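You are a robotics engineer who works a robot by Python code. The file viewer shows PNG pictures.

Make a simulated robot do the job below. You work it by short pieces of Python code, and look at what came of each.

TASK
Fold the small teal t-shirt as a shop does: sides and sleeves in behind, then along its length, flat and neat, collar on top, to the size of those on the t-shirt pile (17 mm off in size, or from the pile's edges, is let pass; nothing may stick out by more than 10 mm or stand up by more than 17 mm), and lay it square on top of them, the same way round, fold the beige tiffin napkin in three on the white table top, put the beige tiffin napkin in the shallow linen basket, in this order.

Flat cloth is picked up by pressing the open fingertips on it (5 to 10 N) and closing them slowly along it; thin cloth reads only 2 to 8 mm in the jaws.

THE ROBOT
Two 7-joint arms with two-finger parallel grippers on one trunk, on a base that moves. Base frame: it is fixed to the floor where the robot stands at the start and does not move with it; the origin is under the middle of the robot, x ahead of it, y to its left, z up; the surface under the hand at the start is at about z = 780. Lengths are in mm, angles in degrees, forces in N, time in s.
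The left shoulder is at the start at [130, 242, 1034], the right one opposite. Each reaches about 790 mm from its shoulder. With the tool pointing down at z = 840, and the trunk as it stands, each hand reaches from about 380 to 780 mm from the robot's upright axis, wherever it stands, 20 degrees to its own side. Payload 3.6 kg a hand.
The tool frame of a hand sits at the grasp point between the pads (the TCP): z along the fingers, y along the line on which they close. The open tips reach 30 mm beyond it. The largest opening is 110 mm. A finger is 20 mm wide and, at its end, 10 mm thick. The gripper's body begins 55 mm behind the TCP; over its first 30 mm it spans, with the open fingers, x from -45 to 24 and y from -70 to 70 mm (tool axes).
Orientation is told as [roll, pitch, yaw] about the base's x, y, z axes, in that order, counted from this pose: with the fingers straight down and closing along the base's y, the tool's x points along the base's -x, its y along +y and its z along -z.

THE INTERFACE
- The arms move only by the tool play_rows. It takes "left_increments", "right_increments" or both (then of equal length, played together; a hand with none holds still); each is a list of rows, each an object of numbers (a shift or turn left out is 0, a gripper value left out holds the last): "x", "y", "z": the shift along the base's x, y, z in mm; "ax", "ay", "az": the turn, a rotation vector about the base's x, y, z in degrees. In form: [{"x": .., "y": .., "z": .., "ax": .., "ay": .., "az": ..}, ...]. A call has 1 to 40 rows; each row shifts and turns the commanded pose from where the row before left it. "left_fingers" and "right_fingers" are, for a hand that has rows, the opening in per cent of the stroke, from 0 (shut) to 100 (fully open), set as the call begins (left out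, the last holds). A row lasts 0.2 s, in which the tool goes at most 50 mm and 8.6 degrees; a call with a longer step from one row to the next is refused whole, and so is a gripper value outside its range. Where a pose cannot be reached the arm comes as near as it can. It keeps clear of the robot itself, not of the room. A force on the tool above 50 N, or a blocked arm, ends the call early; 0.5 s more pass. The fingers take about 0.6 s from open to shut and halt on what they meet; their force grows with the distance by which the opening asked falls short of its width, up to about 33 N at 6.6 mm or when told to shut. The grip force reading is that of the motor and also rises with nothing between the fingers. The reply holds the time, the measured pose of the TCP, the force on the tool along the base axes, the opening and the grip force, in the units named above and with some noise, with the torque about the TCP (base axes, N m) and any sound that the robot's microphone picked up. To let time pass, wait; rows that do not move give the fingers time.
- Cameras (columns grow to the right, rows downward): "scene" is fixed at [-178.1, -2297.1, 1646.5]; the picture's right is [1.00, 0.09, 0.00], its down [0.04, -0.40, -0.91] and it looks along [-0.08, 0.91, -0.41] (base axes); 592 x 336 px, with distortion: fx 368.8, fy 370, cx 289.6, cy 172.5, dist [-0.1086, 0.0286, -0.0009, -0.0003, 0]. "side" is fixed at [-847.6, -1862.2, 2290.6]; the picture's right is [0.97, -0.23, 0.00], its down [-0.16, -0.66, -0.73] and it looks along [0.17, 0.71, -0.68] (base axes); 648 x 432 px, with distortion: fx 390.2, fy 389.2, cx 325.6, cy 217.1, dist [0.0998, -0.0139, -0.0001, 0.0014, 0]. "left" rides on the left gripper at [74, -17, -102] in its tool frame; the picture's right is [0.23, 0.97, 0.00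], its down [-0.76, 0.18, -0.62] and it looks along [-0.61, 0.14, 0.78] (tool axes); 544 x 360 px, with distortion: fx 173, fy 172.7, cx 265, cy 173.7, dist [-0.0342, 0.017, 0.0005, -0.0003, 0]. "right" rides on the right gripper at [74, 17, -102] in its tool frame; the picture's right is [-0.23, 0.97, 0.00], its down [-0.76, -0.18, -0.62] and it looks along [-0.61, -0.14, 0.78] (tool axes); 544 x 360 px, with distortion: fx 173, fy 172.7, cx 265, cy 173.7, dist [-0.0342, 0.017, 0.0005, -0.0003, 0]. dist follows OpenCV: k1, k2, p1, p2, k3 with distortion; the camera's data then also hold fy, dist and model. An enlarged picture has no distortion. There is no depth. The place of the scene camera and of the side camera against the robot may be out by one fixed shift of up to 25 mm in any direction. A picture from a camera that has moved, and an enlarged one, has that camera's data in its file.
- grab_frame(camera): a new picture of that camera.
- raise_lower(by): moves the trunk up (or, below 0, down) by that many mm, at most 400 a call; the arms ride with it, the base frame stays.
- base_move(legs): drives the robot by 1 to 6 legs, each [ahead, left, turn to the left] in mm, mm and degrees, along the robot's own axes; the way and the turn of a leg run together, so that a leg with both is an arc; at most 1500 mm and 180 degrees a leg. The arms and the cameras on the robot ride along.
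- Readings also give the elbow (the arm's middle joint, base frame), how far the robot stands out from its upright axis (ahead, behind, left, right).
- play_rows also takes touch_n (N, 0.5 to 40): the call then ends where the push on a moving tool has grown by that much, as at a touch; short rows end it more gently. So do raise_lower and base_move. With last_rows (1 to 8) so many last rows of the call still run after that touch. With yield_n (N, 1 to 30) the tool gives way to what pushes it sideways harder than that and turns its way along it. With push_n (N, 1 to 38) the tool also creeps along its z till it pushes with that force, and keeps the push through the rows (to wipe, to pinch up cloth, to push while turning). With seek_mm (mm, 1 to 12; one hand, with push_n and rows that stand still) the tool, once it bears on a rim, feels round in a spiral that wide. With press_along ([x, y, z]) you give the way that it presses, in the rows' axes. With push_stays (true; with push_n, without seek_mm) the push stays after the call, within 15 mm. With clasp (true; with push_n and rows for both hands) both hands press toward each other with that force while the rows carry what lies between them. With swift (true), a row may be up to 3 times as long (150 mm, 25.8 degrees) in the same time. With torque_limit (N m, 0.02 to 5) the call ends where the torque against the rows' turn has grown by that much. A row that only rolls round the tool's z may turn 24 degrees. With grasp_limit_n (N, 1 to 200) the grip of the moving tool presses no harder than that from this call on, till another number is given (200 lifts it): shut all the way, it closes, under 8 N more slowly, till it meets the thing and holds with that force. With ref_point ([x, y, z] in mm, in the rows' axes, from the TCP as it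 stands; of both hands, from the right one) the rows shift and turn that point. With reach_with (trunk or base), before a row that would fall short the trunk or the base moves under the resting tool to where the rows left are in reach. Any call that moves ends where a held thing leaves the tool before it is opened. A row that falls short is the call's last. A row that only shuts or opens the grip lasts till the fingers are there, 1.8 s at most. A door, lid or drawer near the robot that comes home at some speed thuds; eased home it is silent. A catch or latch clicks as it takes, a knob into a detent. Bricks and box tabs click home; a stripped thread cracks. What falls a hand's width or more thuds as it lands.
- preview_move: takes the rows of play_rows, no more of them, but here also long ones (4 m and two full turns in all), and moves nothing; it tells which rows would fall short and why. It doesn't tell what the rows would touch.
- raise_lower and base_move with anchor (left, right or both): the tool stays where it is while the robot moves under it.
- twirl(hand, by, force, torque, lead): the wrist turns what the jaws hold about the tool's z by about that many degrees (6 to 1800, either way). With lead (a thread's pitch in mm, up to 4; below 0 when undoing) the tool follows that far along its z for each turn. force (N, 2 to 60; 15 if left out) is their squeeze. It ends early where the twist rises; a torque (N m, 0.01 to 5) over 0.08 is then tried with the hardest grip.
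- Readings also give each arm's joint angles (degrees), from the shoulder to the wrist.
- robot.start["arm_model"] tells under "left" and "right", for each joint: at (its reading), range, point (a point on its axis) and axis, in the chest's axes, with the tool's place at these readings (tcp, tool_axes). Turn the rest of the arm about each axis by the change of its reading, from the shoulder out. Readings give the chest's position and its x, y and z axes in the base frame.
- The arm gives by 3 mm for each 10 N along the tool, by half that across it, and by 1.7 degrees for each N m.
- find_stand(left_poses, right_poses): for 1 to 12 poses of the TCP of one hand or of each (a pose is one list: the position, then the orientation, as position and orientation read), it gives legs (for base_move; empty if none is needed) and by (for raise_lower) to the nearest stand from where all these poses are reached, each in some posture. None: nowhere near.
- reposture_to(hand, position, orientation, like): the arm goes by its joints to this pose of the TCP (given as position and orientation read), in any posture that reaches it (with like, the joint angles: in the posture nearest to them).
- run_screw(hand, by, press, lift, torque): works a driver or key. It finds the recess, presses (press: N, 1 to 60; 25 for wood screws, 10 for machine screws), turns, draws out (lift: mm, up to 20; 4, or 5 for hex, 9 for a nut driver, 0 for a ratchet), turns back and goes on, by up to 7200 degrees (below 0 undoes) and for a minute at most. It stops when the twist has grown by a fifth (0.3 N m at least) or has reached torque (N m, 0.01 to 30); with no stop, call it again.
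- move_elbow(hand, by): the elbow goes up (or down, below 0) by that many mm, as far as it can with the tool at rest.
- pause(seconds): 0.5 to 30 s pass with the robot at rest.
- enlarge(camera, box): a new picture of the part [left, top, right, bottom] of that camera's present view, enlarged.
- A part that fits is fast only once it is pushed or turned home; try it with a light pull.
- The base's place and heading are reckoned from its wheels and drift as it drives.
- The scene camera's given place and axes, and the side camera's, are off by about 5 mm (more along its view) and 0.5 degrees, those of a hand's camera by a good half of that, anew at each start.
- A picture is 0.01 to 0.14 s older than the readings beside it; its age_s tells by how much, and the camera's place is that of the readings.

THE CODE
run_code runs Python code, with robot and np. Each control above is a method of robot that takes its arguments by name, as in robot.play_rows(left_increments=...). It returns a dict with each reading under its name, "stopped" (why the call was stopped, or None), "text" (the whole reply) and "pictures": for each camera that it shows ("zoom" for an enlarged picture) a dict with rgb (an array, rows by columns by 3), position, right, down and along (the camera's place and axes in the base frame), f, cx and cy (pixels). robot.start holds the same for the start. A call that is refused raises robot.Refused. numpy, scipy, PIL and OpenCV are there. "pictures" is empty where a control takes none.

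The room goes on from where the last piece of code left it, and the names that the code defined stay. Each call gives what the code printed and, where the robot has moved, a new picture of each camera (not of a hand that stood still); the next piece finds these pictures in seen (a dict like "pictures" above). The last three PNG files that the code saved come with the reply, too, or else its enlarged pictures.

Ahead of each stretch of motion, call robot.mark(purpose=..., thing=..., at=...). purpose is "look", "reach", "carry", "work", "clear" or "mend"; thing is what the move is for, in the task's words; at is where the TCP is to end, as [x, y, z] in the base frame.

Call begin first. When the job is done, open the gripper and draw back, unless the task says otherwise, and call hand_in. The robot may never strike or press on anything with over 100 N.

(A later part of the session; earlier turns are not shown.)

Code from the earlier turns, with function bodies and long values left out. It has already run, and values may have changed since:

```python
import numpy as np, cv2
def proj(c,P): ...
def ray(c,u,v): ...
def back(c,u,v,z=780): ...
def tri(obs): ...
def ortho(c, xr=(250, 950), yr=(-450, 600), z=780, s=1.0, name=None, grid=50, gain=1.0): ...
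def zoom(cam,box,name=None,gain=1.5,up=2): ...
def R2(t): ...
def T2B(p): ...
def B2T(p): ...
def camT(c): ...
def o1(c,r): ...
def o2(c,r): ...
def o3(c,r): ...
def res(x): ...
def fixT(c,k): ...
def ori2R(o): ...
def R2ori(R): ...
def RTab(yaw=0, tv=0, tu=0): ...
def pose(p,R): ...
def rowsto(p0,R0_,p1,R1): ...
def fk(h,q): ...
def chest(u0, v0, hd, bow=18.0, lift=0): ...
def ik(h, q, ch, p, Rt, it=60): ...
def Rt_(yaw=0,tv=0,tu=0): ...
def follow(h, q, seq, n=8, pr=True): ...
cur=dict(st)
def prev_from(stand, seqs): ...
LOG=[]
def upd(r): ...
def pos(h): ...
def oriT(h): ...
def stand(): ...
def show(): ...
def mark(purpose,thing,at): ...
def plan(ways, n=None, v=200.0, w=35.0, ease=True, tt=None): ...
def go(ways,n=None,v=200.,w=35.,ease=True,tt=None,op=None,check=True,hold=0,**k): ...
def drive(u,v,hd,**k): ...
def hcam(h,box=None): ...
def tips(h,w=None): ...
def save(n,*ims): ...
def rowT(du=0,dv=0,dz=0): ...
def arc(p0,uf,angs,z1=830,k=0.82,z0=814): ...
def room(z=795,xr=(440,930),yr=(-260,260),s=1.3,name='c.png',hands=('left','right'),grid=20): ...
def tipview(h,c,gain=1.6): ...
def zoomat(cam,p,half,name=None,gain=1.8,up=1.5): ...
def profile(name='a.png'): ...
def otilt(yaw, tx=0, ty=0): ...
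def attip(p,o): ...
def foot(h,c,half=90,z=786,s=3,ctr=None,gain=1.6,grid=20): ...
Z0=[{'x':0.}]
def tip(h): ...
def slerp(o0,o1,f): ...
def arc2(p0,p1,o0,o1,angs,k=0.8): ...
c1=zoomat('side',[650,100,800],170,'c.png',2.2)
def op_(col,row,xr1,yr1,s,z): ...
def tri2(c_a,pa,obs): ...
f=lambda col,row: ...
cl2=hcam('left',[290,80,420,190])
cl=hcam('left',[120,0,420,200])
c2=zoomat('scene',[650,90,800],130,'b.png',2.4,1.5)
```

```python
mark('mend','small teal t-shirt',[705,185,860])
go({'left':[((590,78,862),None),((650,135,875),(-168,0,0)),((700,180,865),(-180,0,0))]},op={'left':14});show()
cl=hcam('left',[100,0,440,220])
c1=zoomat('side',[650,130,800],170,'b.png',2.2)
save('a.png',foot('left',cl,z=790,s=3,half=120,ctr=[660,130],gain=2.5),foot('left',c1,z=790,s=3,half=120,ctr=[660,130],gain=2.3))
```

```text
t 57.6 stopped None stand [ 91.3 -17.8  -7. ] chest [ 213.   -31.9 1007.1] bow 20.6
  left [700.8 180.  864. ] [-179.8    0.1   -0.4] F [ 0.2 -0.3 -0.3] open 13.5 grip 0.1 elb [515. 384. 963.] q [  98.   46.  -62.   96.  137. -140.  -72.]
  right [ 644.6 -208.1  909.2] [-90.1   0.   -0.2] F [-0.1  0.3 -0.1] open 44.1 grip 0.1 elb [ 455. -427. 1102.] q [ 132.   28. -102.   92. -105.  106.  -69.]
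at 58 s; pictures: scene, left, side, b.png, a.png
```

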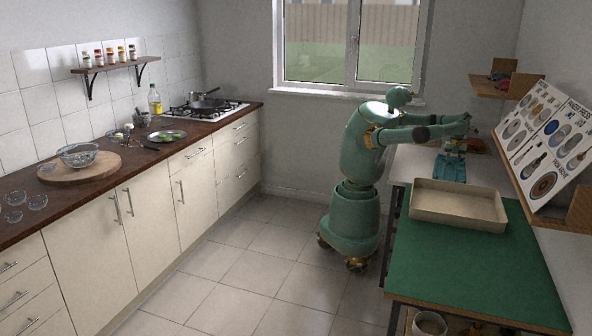

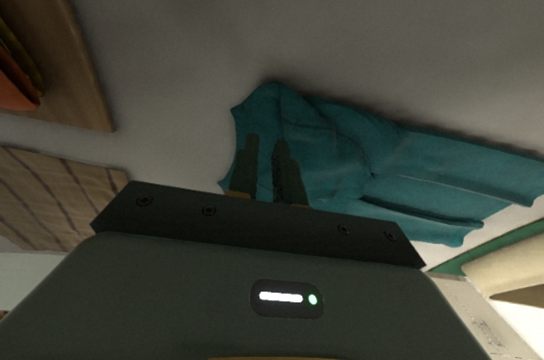

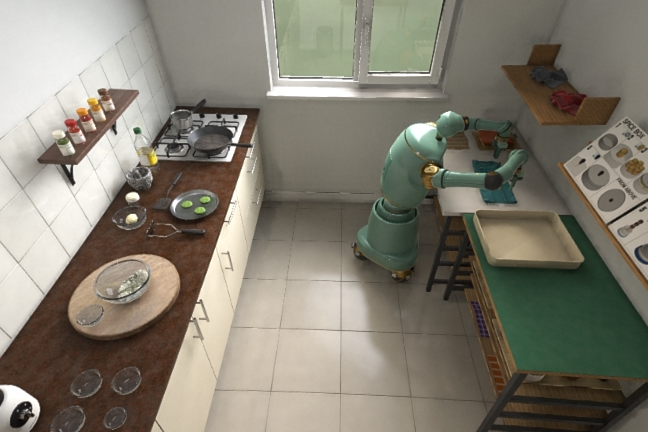

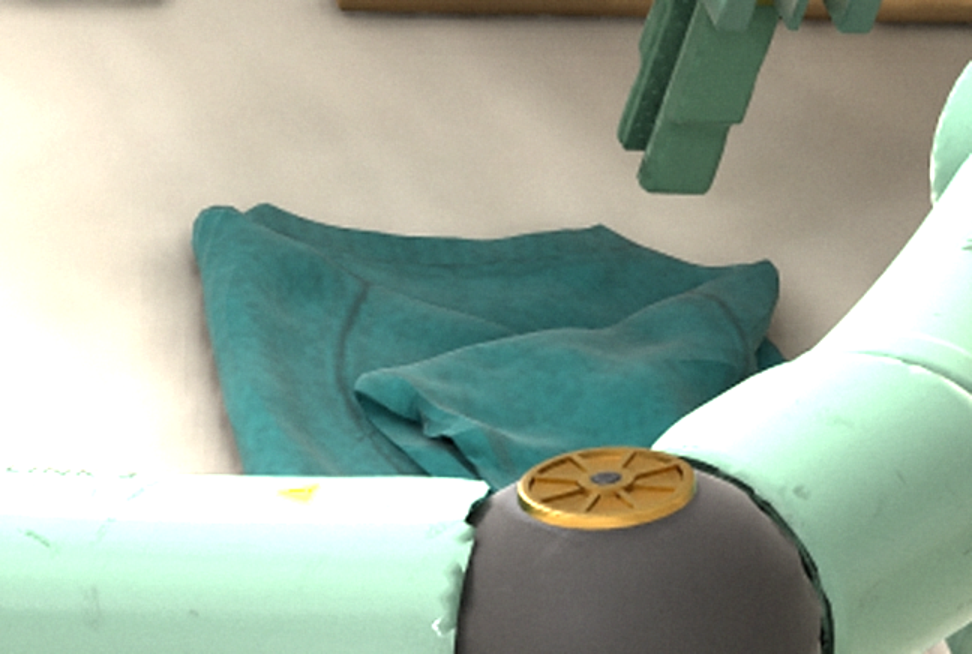

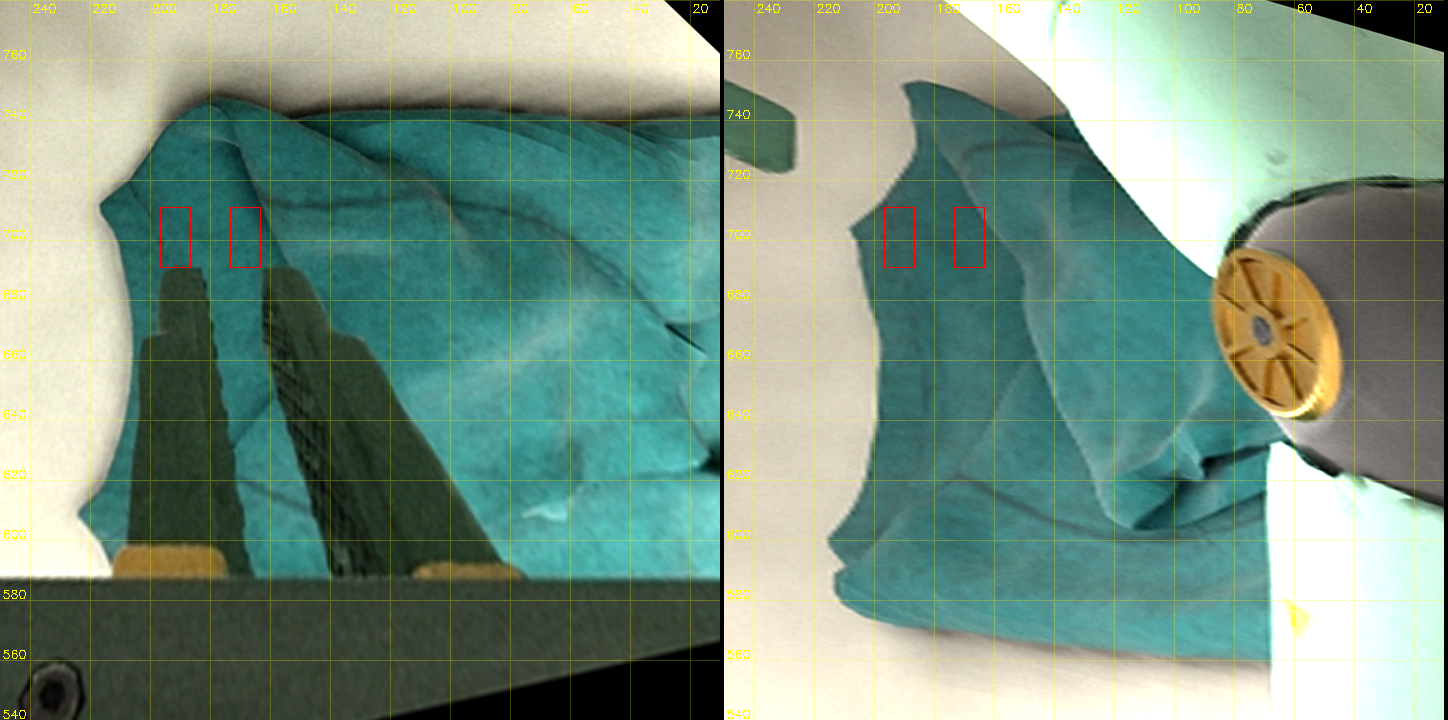

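```python
mark('mend','small teal t-shirt',[718,191,817])
go({'left':[((718,181,845),None),((722,181,824),(-180,0,0))]},n=3)
r=upd(robot.play_rows(left_increments=Z0*4+[rowT(-1.5,3.7)]*3+Z0,push_n=2.5));show()
go({'left':[((718,192,845),None),((715,170,890),None)]},n=3);show()
cl=hcam('left',[100,0,544,260])
c1=zoomat('side',[650,130,800],170,'b.png',2.2)
save('a.png',ortho(cl,(520,790),(-250,250),z=792,s=2.4,gain=2.5,grid=20))
```

```text
t 60.7 stopped None stand [ 91.3 -17.8  -7. ] chest [ 213.1  -31.8 1007.1] bow 20.6
  left [717.2 192.  815.9] [179.9  -0.1   0.1] F [ 0.2 -0.2 -0.2] open 13.5 grip 0.0 elb [510. 380. 929.] q [  89.   45.  -58.   93.  126. -136.  -80.]
  right [ 644.7 -208.1  909.2] [-90.1   0.   -0.2] F [-0.   0.1  0.1] open 44.1 grip 0.0 elb [ 455. -427. 1102.] q [ 132.   28. -102.   92. -105.  106.  -69.]
t 61.7 stopped None stand [ 91.3 -17.8  -7. ] chest [ 213.1  -31.9 1007.1] bow 20.6
  left [713.9 170.6 890.4] [179.8  -0.2   0.3] F [ 0.3 -0.1 -0.3] open 13.5 grip 0.2 elb [526. 369. 986.] q [ 104.   43.  -66.   91.  141. -142.  -72.]
  right [ 644.7 -208.1  909. ] [-90.1   0.   -0.2] F [-0.2  0.2 -0.1] open 44.1 grip 0.0 elb [ 455. -427. 1102.] q [ 132.   28. -102.   92. -105.  106.  -69.]
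at 62 s; pictures: scene, left, side, b.png, a.png
```

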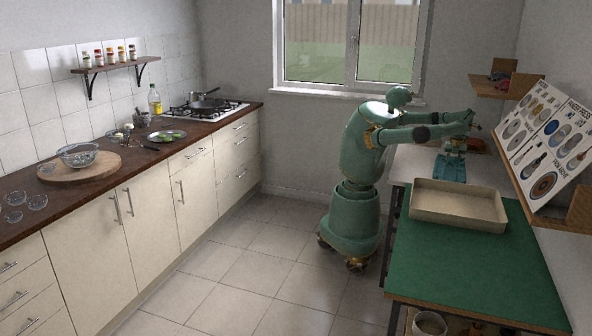

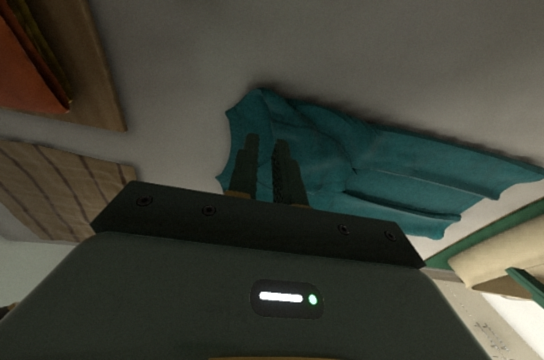

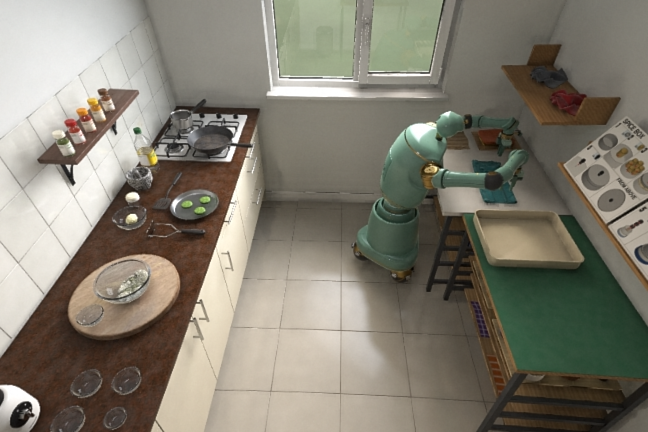

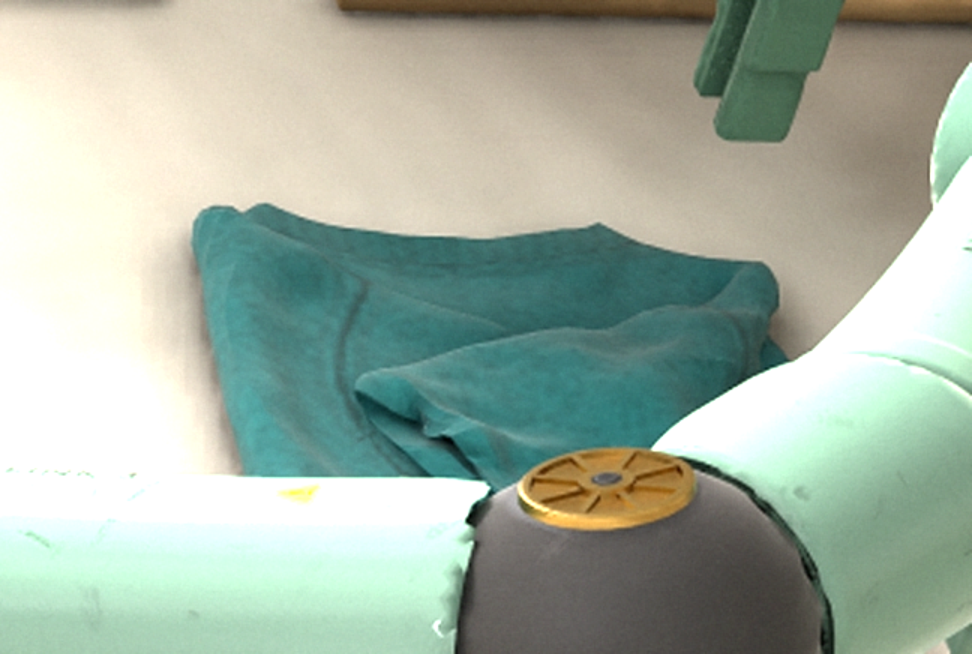

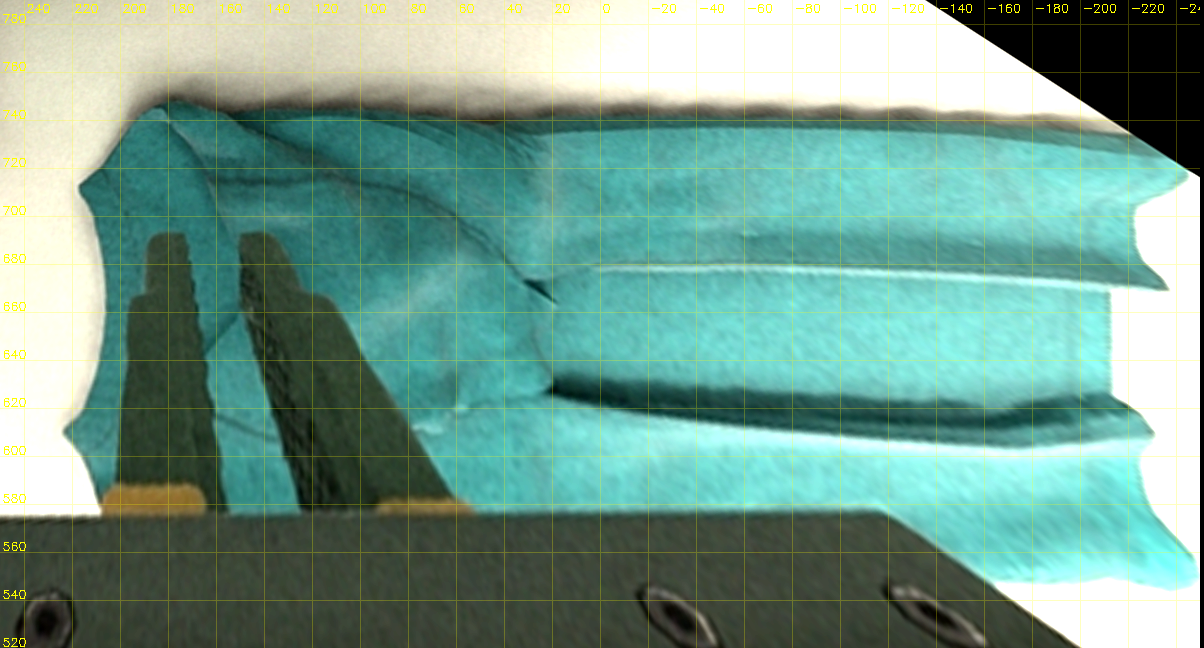

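```python
print([(r['t'],list(r['pictures'].keys())) for r in LOG])
ims=[]
for t0 in (22.3,25.3,31.8,36.0,39.3,49.6):
    r=min(LOG,key=lambda r:abs(r['t']-t0))
    if 'right' in r['pictures']: ims.append(ortho(camT(r['pictures']['right']),(520,830),(-240,-130),z=791,s=2.4,gain=1.8,grid=20))
if ims: save('a.png',*ims)
za=zoomat('scene',[790,460,810],170);zb=zoomat('side',[790,460,810],170);cl=hcam('left',[0,0,150,150])
save('b.png',*[ortho(c,(640,940),(330,600),z=z,s=2,gain=2.0,grid=20) for c,z in((za,828),(zb,828),(cl,815))])
```

```text
[(1.6, []), (5.9, []), (6.9, []), (8.6, []), (10.0, []), (13.0, []), (15.2, []), (16.6, []), (18.8, []), (21.6, []), (22.3, []), (25.3, []), (26.3, []), (30.2, []), (31.8, []), (32.6, []), (34.3, []), (36.0, []), (39.3, []), (41.8, []), (44.2, []), (45.7, []), (46.7, []), (49.6, []), (54.0, []), (56.0, []), (57.6, []), (58.7, []), (60.7, []), (61.7, [])]
at 62 s; pictures: b.png
```

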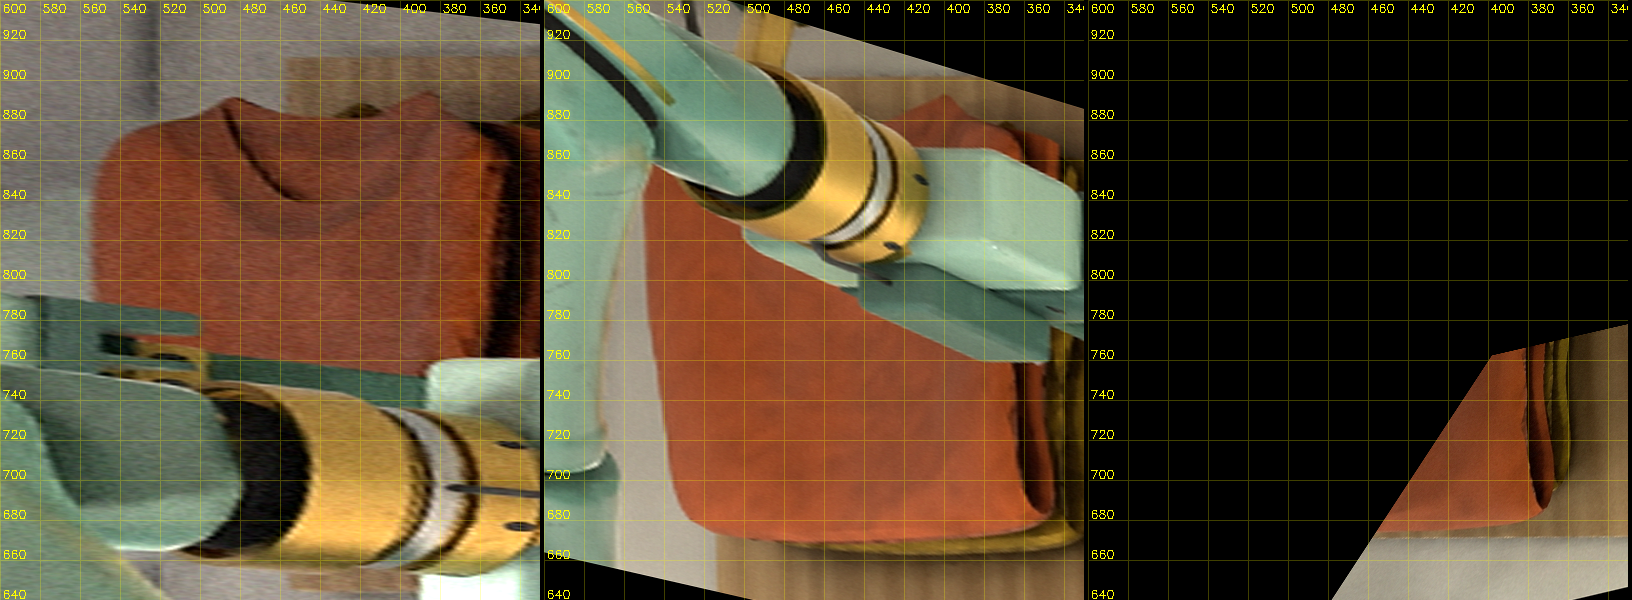

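```python
mark('work','small teal t-shirt',[632,-115,820])
go({'right':[((622,-140,870),None),((616,-115,835),None),((616,-115,820),(-90,1,0))]},v=170);show()
cr=hcam('right',[120,0,420,200]);a=foot('right',cr,z=791,s=2.5,half=115,ctr=[645,-120],gain=2.2)
go({'right':[((633,-115,820),None)]},n=3,ease=False,hold=1);show()
cr=hcam('right',[120,0,420,200]);save('a.png',a,foot('right',cr,z=791,s=2.5,half=115,ctr=[645,-120],gain=2.2))
cl=hcam('left',[100,0,544,260]);save('b.png',ortho(cl,(520,790),(-250,250),z=792,s=2.4,gain=2.2,grid=20))
```

```text
t 63.1 stopped None stand [ 91.3 -17.8  -7. ] chest [ 213.1  -31.8 1007.1] bow 20.6
  left [714.6 170.5 890.7] [179.8  -0.1   0.2] F [ 0.2 -0.3 -0.1] open 13.5 grip 0.1 elb [526. 369. 986.] q [ 104.   43.  -66.   91.  141. -142.  -72.]
  right [ 615.3 -114.3  820.8] [-90.1   0.8  -0.2] F [-0.3  0.6  0.3] open 44.1 grip 0.2 elb [ 495. -373. 1053.] q [ 121.   17. -101.   96. -110.   98.  -49.]
t 64.1 stopped None stand [ 91.3 -17.8  -7. ] chest [ 213.   -31.8 1007.1] bow 20.6
  left [714.6 170.6 890.6] [179.8  -0.1   0.2] F [ 0.3 -0.3  0. ] open 13.5 grip 0.0 elb [526. 369. 985.] q [ 104.   43.  -66.   91.  141. -142.  -72.]
  right [ 633.  -115.4  820. ] [-90.1   0.9  -0.1] F [-0.2  0.5  0. ] open 44.1 grip 0.1 elb [ 497. -366. 1051.] q [ 121.   16. -102.   91. -109.   98.  -53.]
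at 64 s; pictures: scene, right, side, a.png, b.png
```

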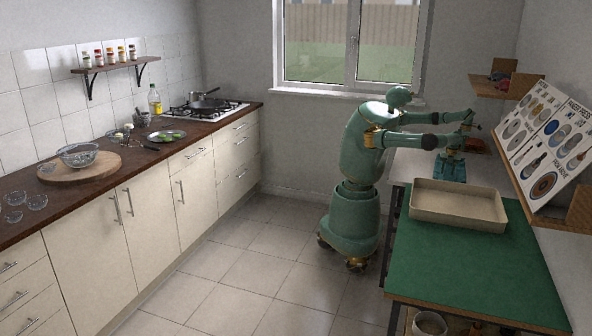

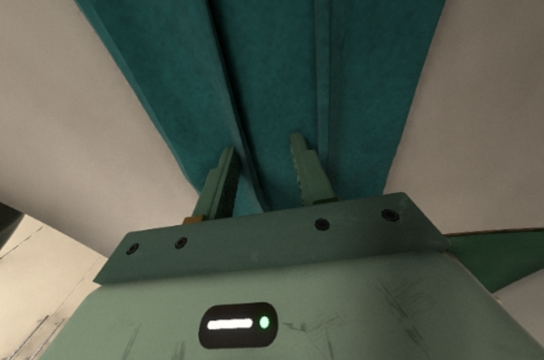

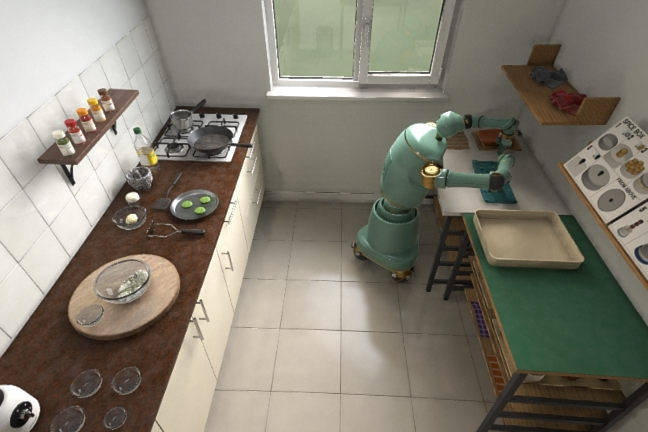

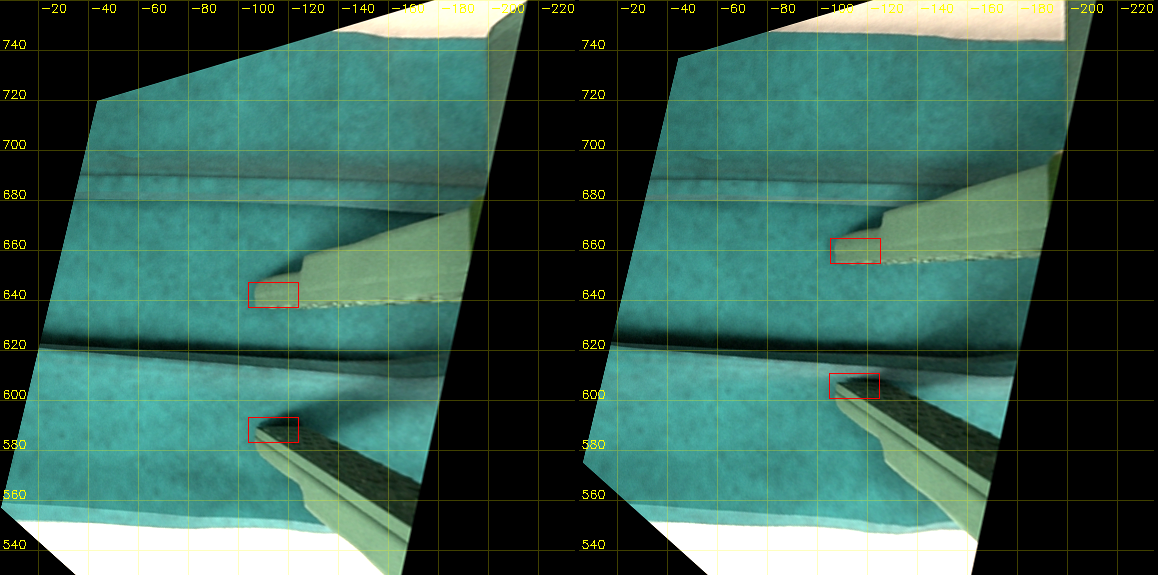

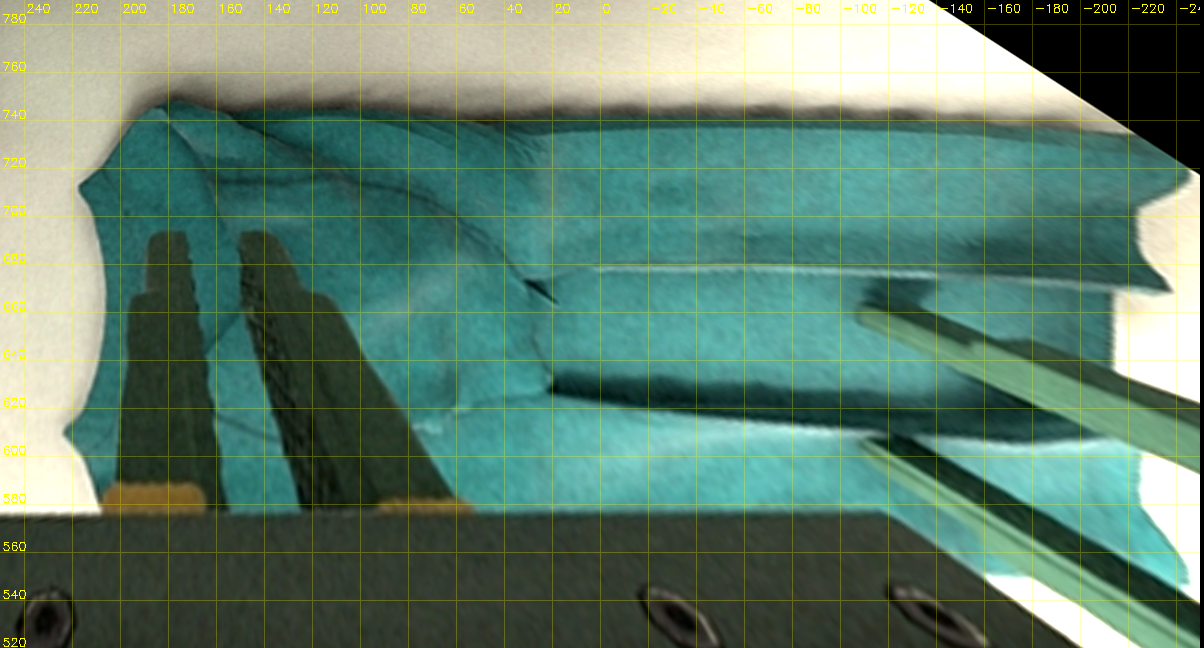

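```python
o6=(-90,-6,0)
go({'right':[(attip([631,-115,791],o6),o6)]},n=1)
r=upd(robot.play_rows(right_increments=Z0*5,push_n=2));show()
r=upd(robot.play_rows(right_increments=[rowT(4.5)]*3+Z0,push_n=2));show()
cr=hcam('right',[120,0,420,200]);save('a.png',foot('right',cr,z=789,s=2.5,half=115,ctr=[645,-120],gain=2.2),tipview('right',cr,2.2))
cl=hcam('left',[100,0,544,260]);save('b.png',ortho(cl,(520,790),(-250,250),z=792,s=2.4,gain=2.2,grid=20))
c2=zoomat('scene',[645,-120,790],150,'c.png',2.2,1.5)
```

```text
t 66.0 stopped None stand [ 91.3 -17.8  -7. ] chest [ 212.9  -31.8 1007.1] bow 20.6
  left [714.5 170.5 890.6] [179.8  -0.1   0.2] F [ 0.2 -0.1 -0.2] open 13.5 grip 0.1 elb [526. 369. 985.] q [ 104.   43.  -66.   91.  141. -142.  -72.]
  right [ 628.4 -114.9  819.9] [-90.1  -6.    0.3] F [-0.4 -0.   2.4] open 44.1 grip 0.1 elb [ 493. -378. 1053.] q [ 122.   18. -102.   99. -114.   94.  -45.]
t 67.2 stopped None stand [ 91.3 -17.8  -7. ] chest [ 213.   -31.8 1007.1] bow 20.6
  left [714.5 170.4 890.6] [179.8  -0.1   0.2] F [ 0.2 -0.2 -0.2] open 13.5 grip 0.1 elb [526. 369. 985.] q [ 104.   43.  -66.   91.  141. -142.  -72.]
  right [ 641.4 -114.9  820.5] [-90.   -6.    0.3] F [-0.5  0.1  1. ] open 44.1 grip 0.3 elb [ 495. -373. 1053.] q [ 122.   17. -102.   95. -114.   93.  -47.]
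at 67 s; pictures: scene, right, side, a.png, b.png, c.png
```

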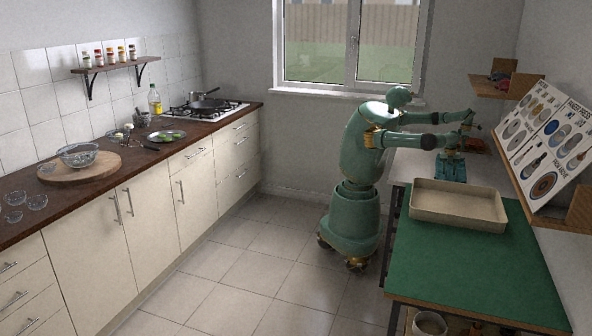

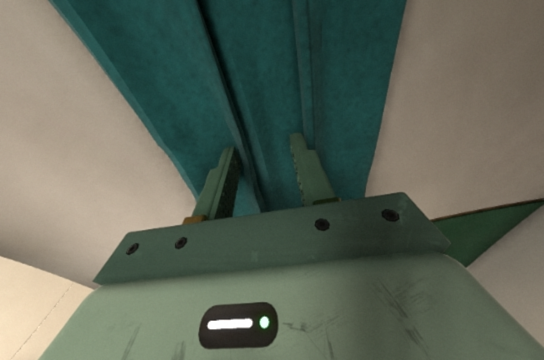

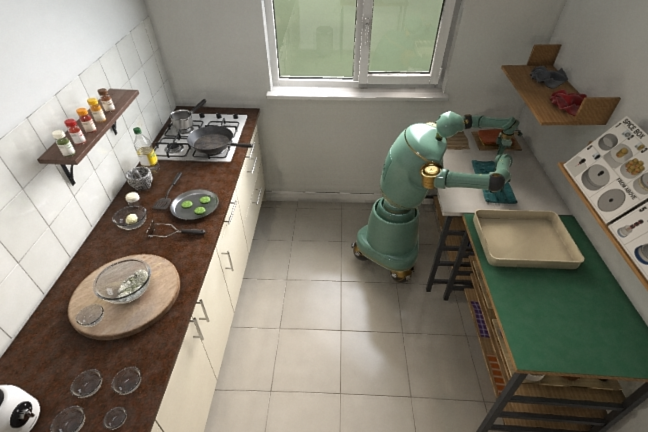

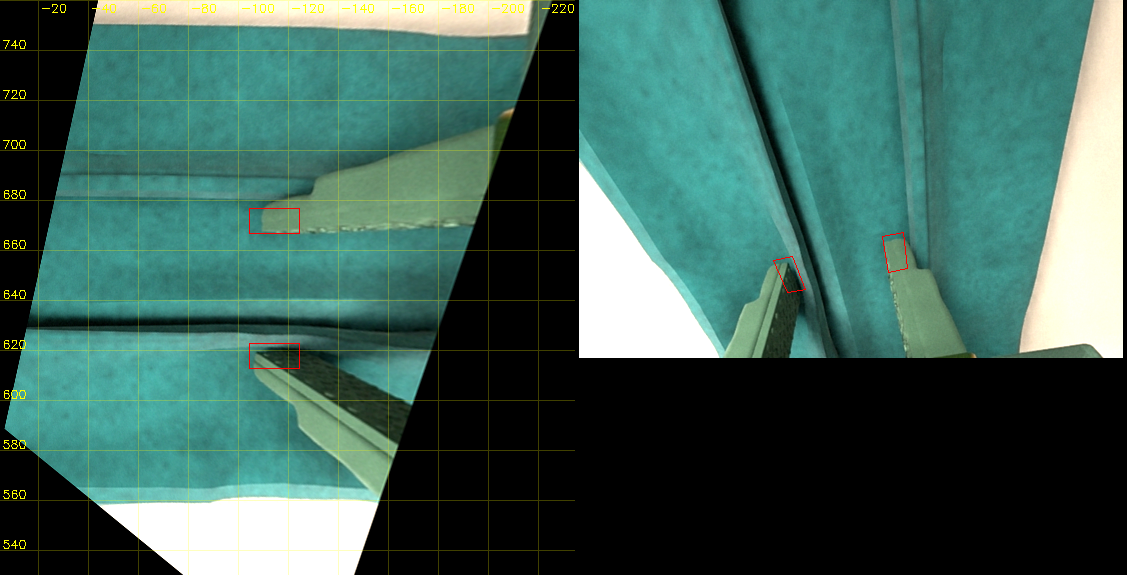

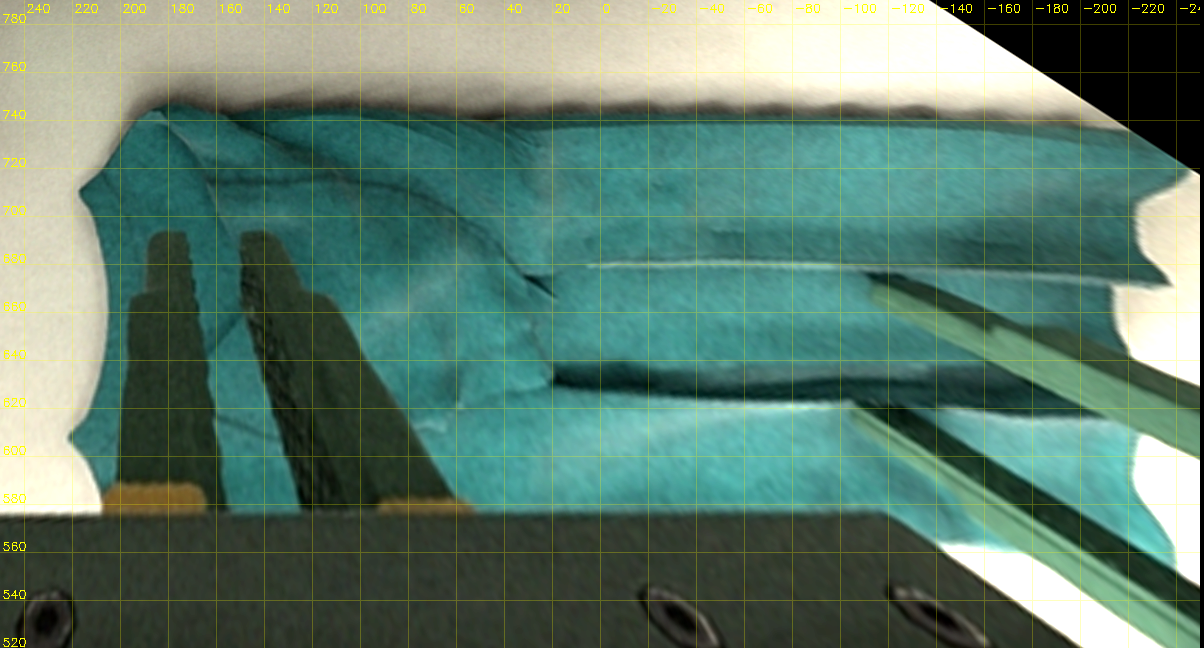

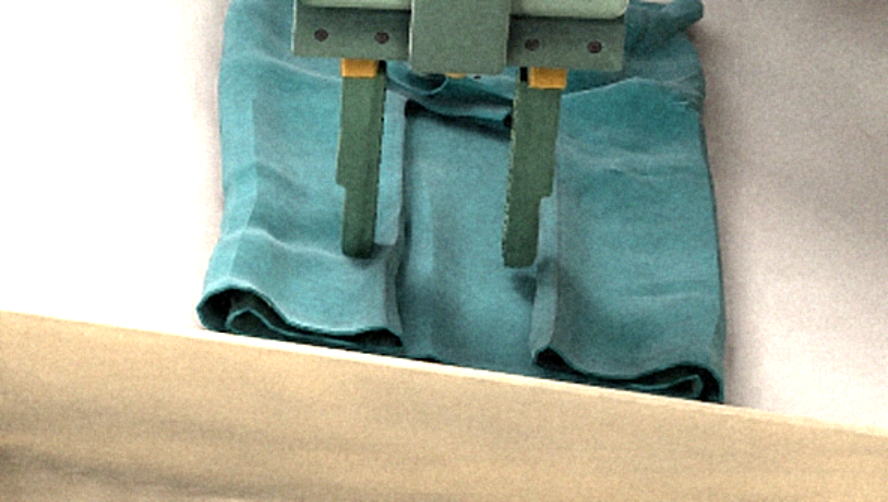

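```python
mark('mend','small teal t-shirt',[626,-115,822])
o0=(-90,0,0)
go({'right':[(attip([633,-115,793],(-90,-2,0)),(-90,-2,0))]},n=2,ease=False,hold=1,op={'right':36});show()
cr=hcam('right',[120,0,420,200]);save('a.png',foot('right',cr,z=791,s=2.5,half=115,ctr=[645,-120],gain=2.2),tipview('right',cr,2.2))
c2=zoomat('scene',[645,-140,790],110,'c.png',2.2,2)
```

```text
t 68.4 stopped None stand [ 91.3 -17.8  -7. ] chest [ 213.1  -31.8 1007.1] bow 20.6
  left [714.6 170.5 890.6] [179.8  -0.1   0.2] F [ 0.2 -0.3 -0.2] open 13.5 grip 0.0 elb [526. 369. 985.] q [ 104.   43.  -66.   91.  141. -142.  -72.]
  right [ 632.  -114.7  823.2] [-89.7  -2.1  -0.3] F [-0.   0.4 -0.2] open 35.1 grip 0.1 elb [ 495. -370. 1055.] q [ 122.   16. -102.   94. -111.   96.  -50.]
at 68 s; pictures: scene, right, side, a.png, c.png
```

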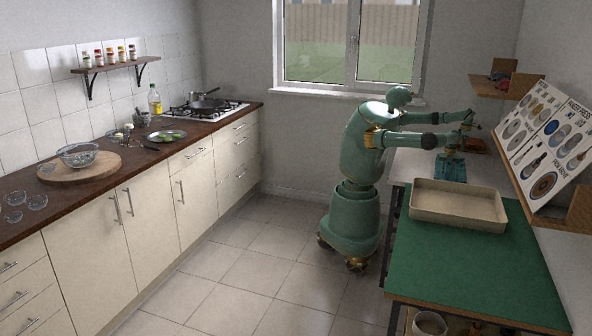

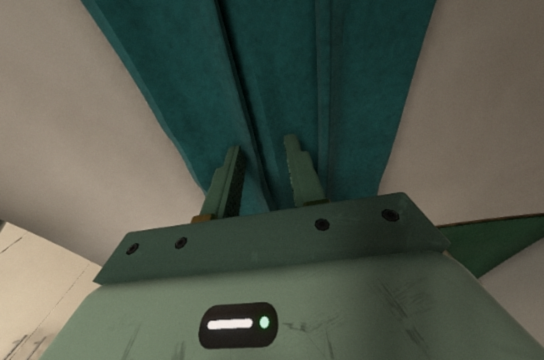

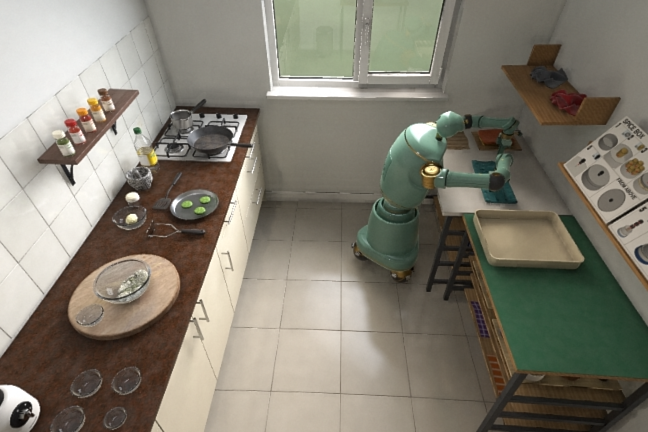

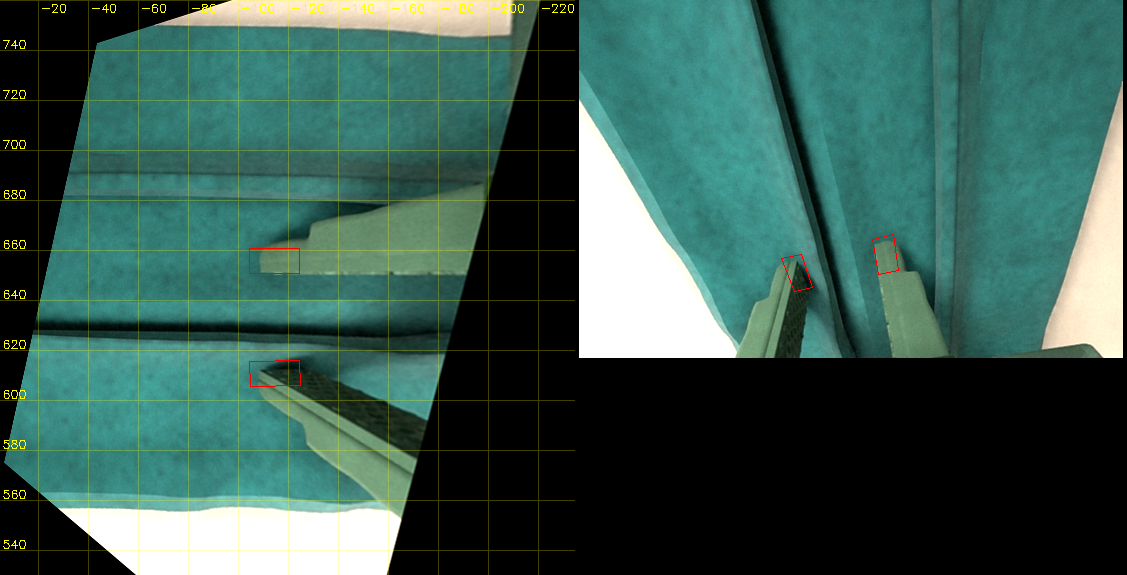

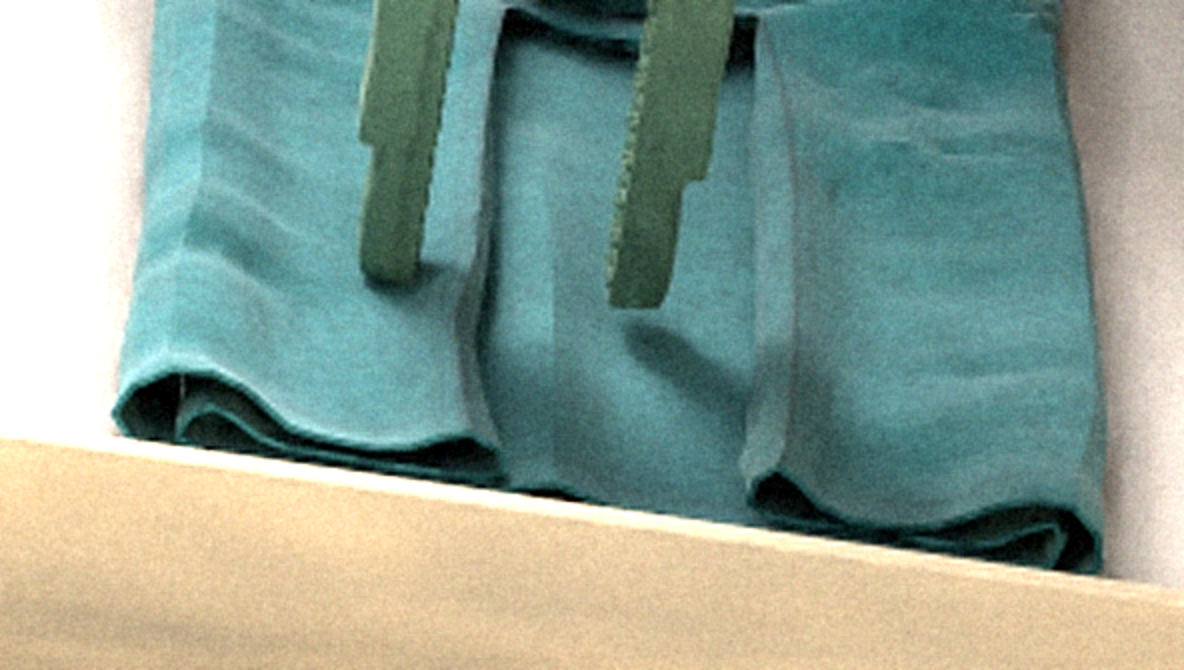

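```python
o2_=(-90,-2,0)
go({'right':[(attip([622,-115,790.5],o2_),o2_)]},n=2,ease=False,hold=3,op={'right':0},grasp_limit_n=6);show()
cr=hcam('right',[120,0,420,200]);save('a.png',foot('right',cr,z=791,s=2.5,half=115,ctr=[645,-120],gain=2.2),tipview('right',cr,2.2))
c2=zoomat('scene',[645,-140,790],110,'c.png',2.2,1.5)
```

```text
t 69.9 stopped None stand [ 91.3 -17.8  -7. ] chest [ 213.   -31.8 1007.1] bow 20.6
  left [714.6 170.5 890.6] [179.8  -0.1   0.2] F [ 0.2 -0.3 -0.2] open 13.5 grip 0.0 elb [526. 369. 985.] q [ 104.   43.  -66.   91.  141. -142.  -72.]
  right [ 621.3 -115.   820.1] [-90.   -1.9   0.2] F [-0.   0.4  0.3] open 14.1 grip 0.0 elb [ 494. -375. 1053.] q [ 122.   17. -102.   97. -111.   96.  -48.]
at 70 s; pictures: scene, right, side, a.png, c.png
```

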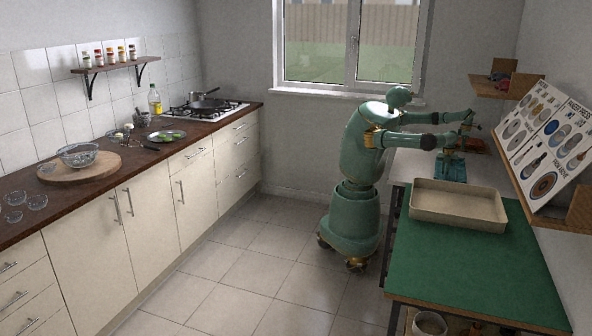

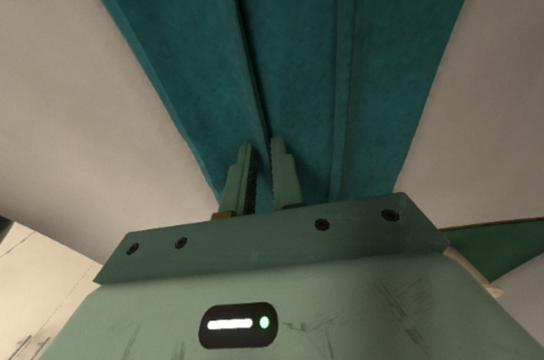

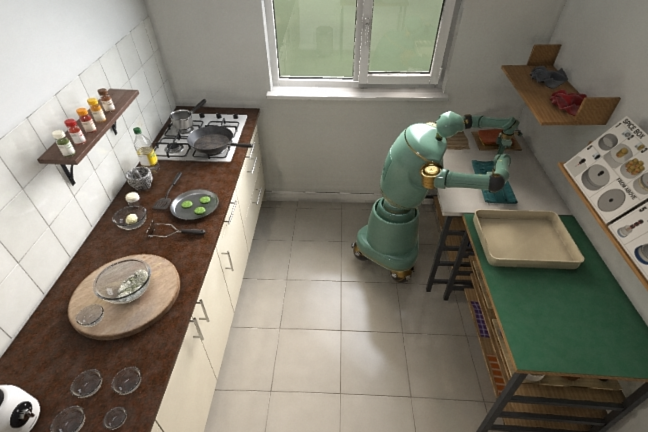

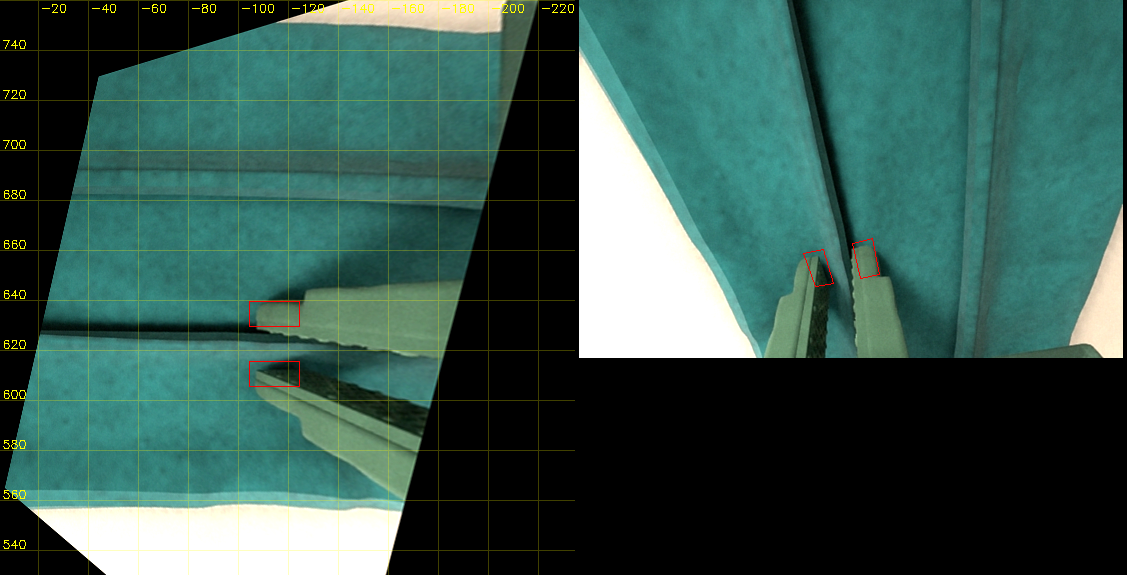

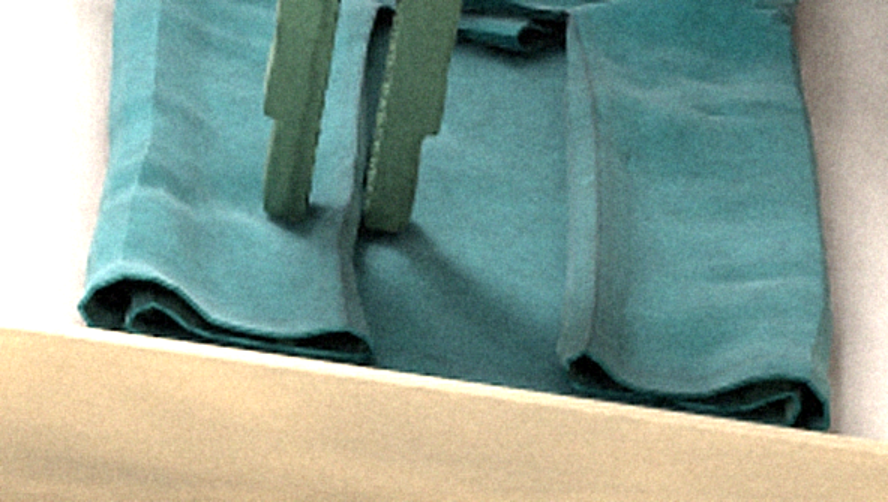

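```python
r=upd(robot.play_rows(right_increments=Z0*3));show()
if cur['right_opening']>6: r=upd(robot.play_rows(right_increments=Z0*2));show()
cr=hcam('right',[200,70,340,170]);a=tipview('right',cr,2.2)
if cur['right_opening']>1.0:
    mark('mend','small teal t-shirt',[640,-115,824])
    go({'right':[(attip([630,-115,796],o2_),o2_),(attip([641,-115,794],o2_),o2_)]},n=3,hold=1);show()
cr=hcam('right',[120,0,420,200]);save('a.png',a,foot('right',cr,z=791,s=2.5,half=115,ctr=[645,-120],gain=2.2))
c2=zoomat('scene',[645,-140,790],110,'c.png',2.2,1.5)
```

```text
t 70.8 stopped None stand [ 91.3 -17.8  -7. ] chest [ 213.1  -31.8 1007.1] bow 20.6
  left [714.6 170.5 890.6] [179.8  -0.1   0.2] F [ 0.3 -0.2 -0.2] open 13.5 grip 0.0 elb [526. 369. 985.] q [ 104.   43.  -66.   91.  141. -142.  -72.]
  right [ 621.2 -115.5  820. ] [-90.   -1.7   0.2] F [0.  0.3 0.2] open 2.1 grip 17.3 elb [ 494. -376. 1053.] q [ 121.   18. -102.   97. -111.   96.  -48.]
t 71.8 stopped None stand [ 91.3 -17.8  -7. ] chest [ 213.1  -31.8 1007.1] bow 20.6
  left [714.6 170.5 890.5] [179.8  -0.1   0.2] F [ 0.2 -0.2 -0.2] open 13.5 grip 0.2 elb [526. 369. 985.] q [ 104.   43.  -66.   91.  141. -142.  -72.]
  right [ 639.7 -114.8  823.9] [-90.   -2.2  -0.1] F [0.2 0.2 0. ] open 2.1 grip 17.3 elb [ 497. -367. 1055.] q [ 122.   16. -102.   92. -110.   96.  -51.]
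at 72 s; pictures: scene, right, side, a.png, c.png
```

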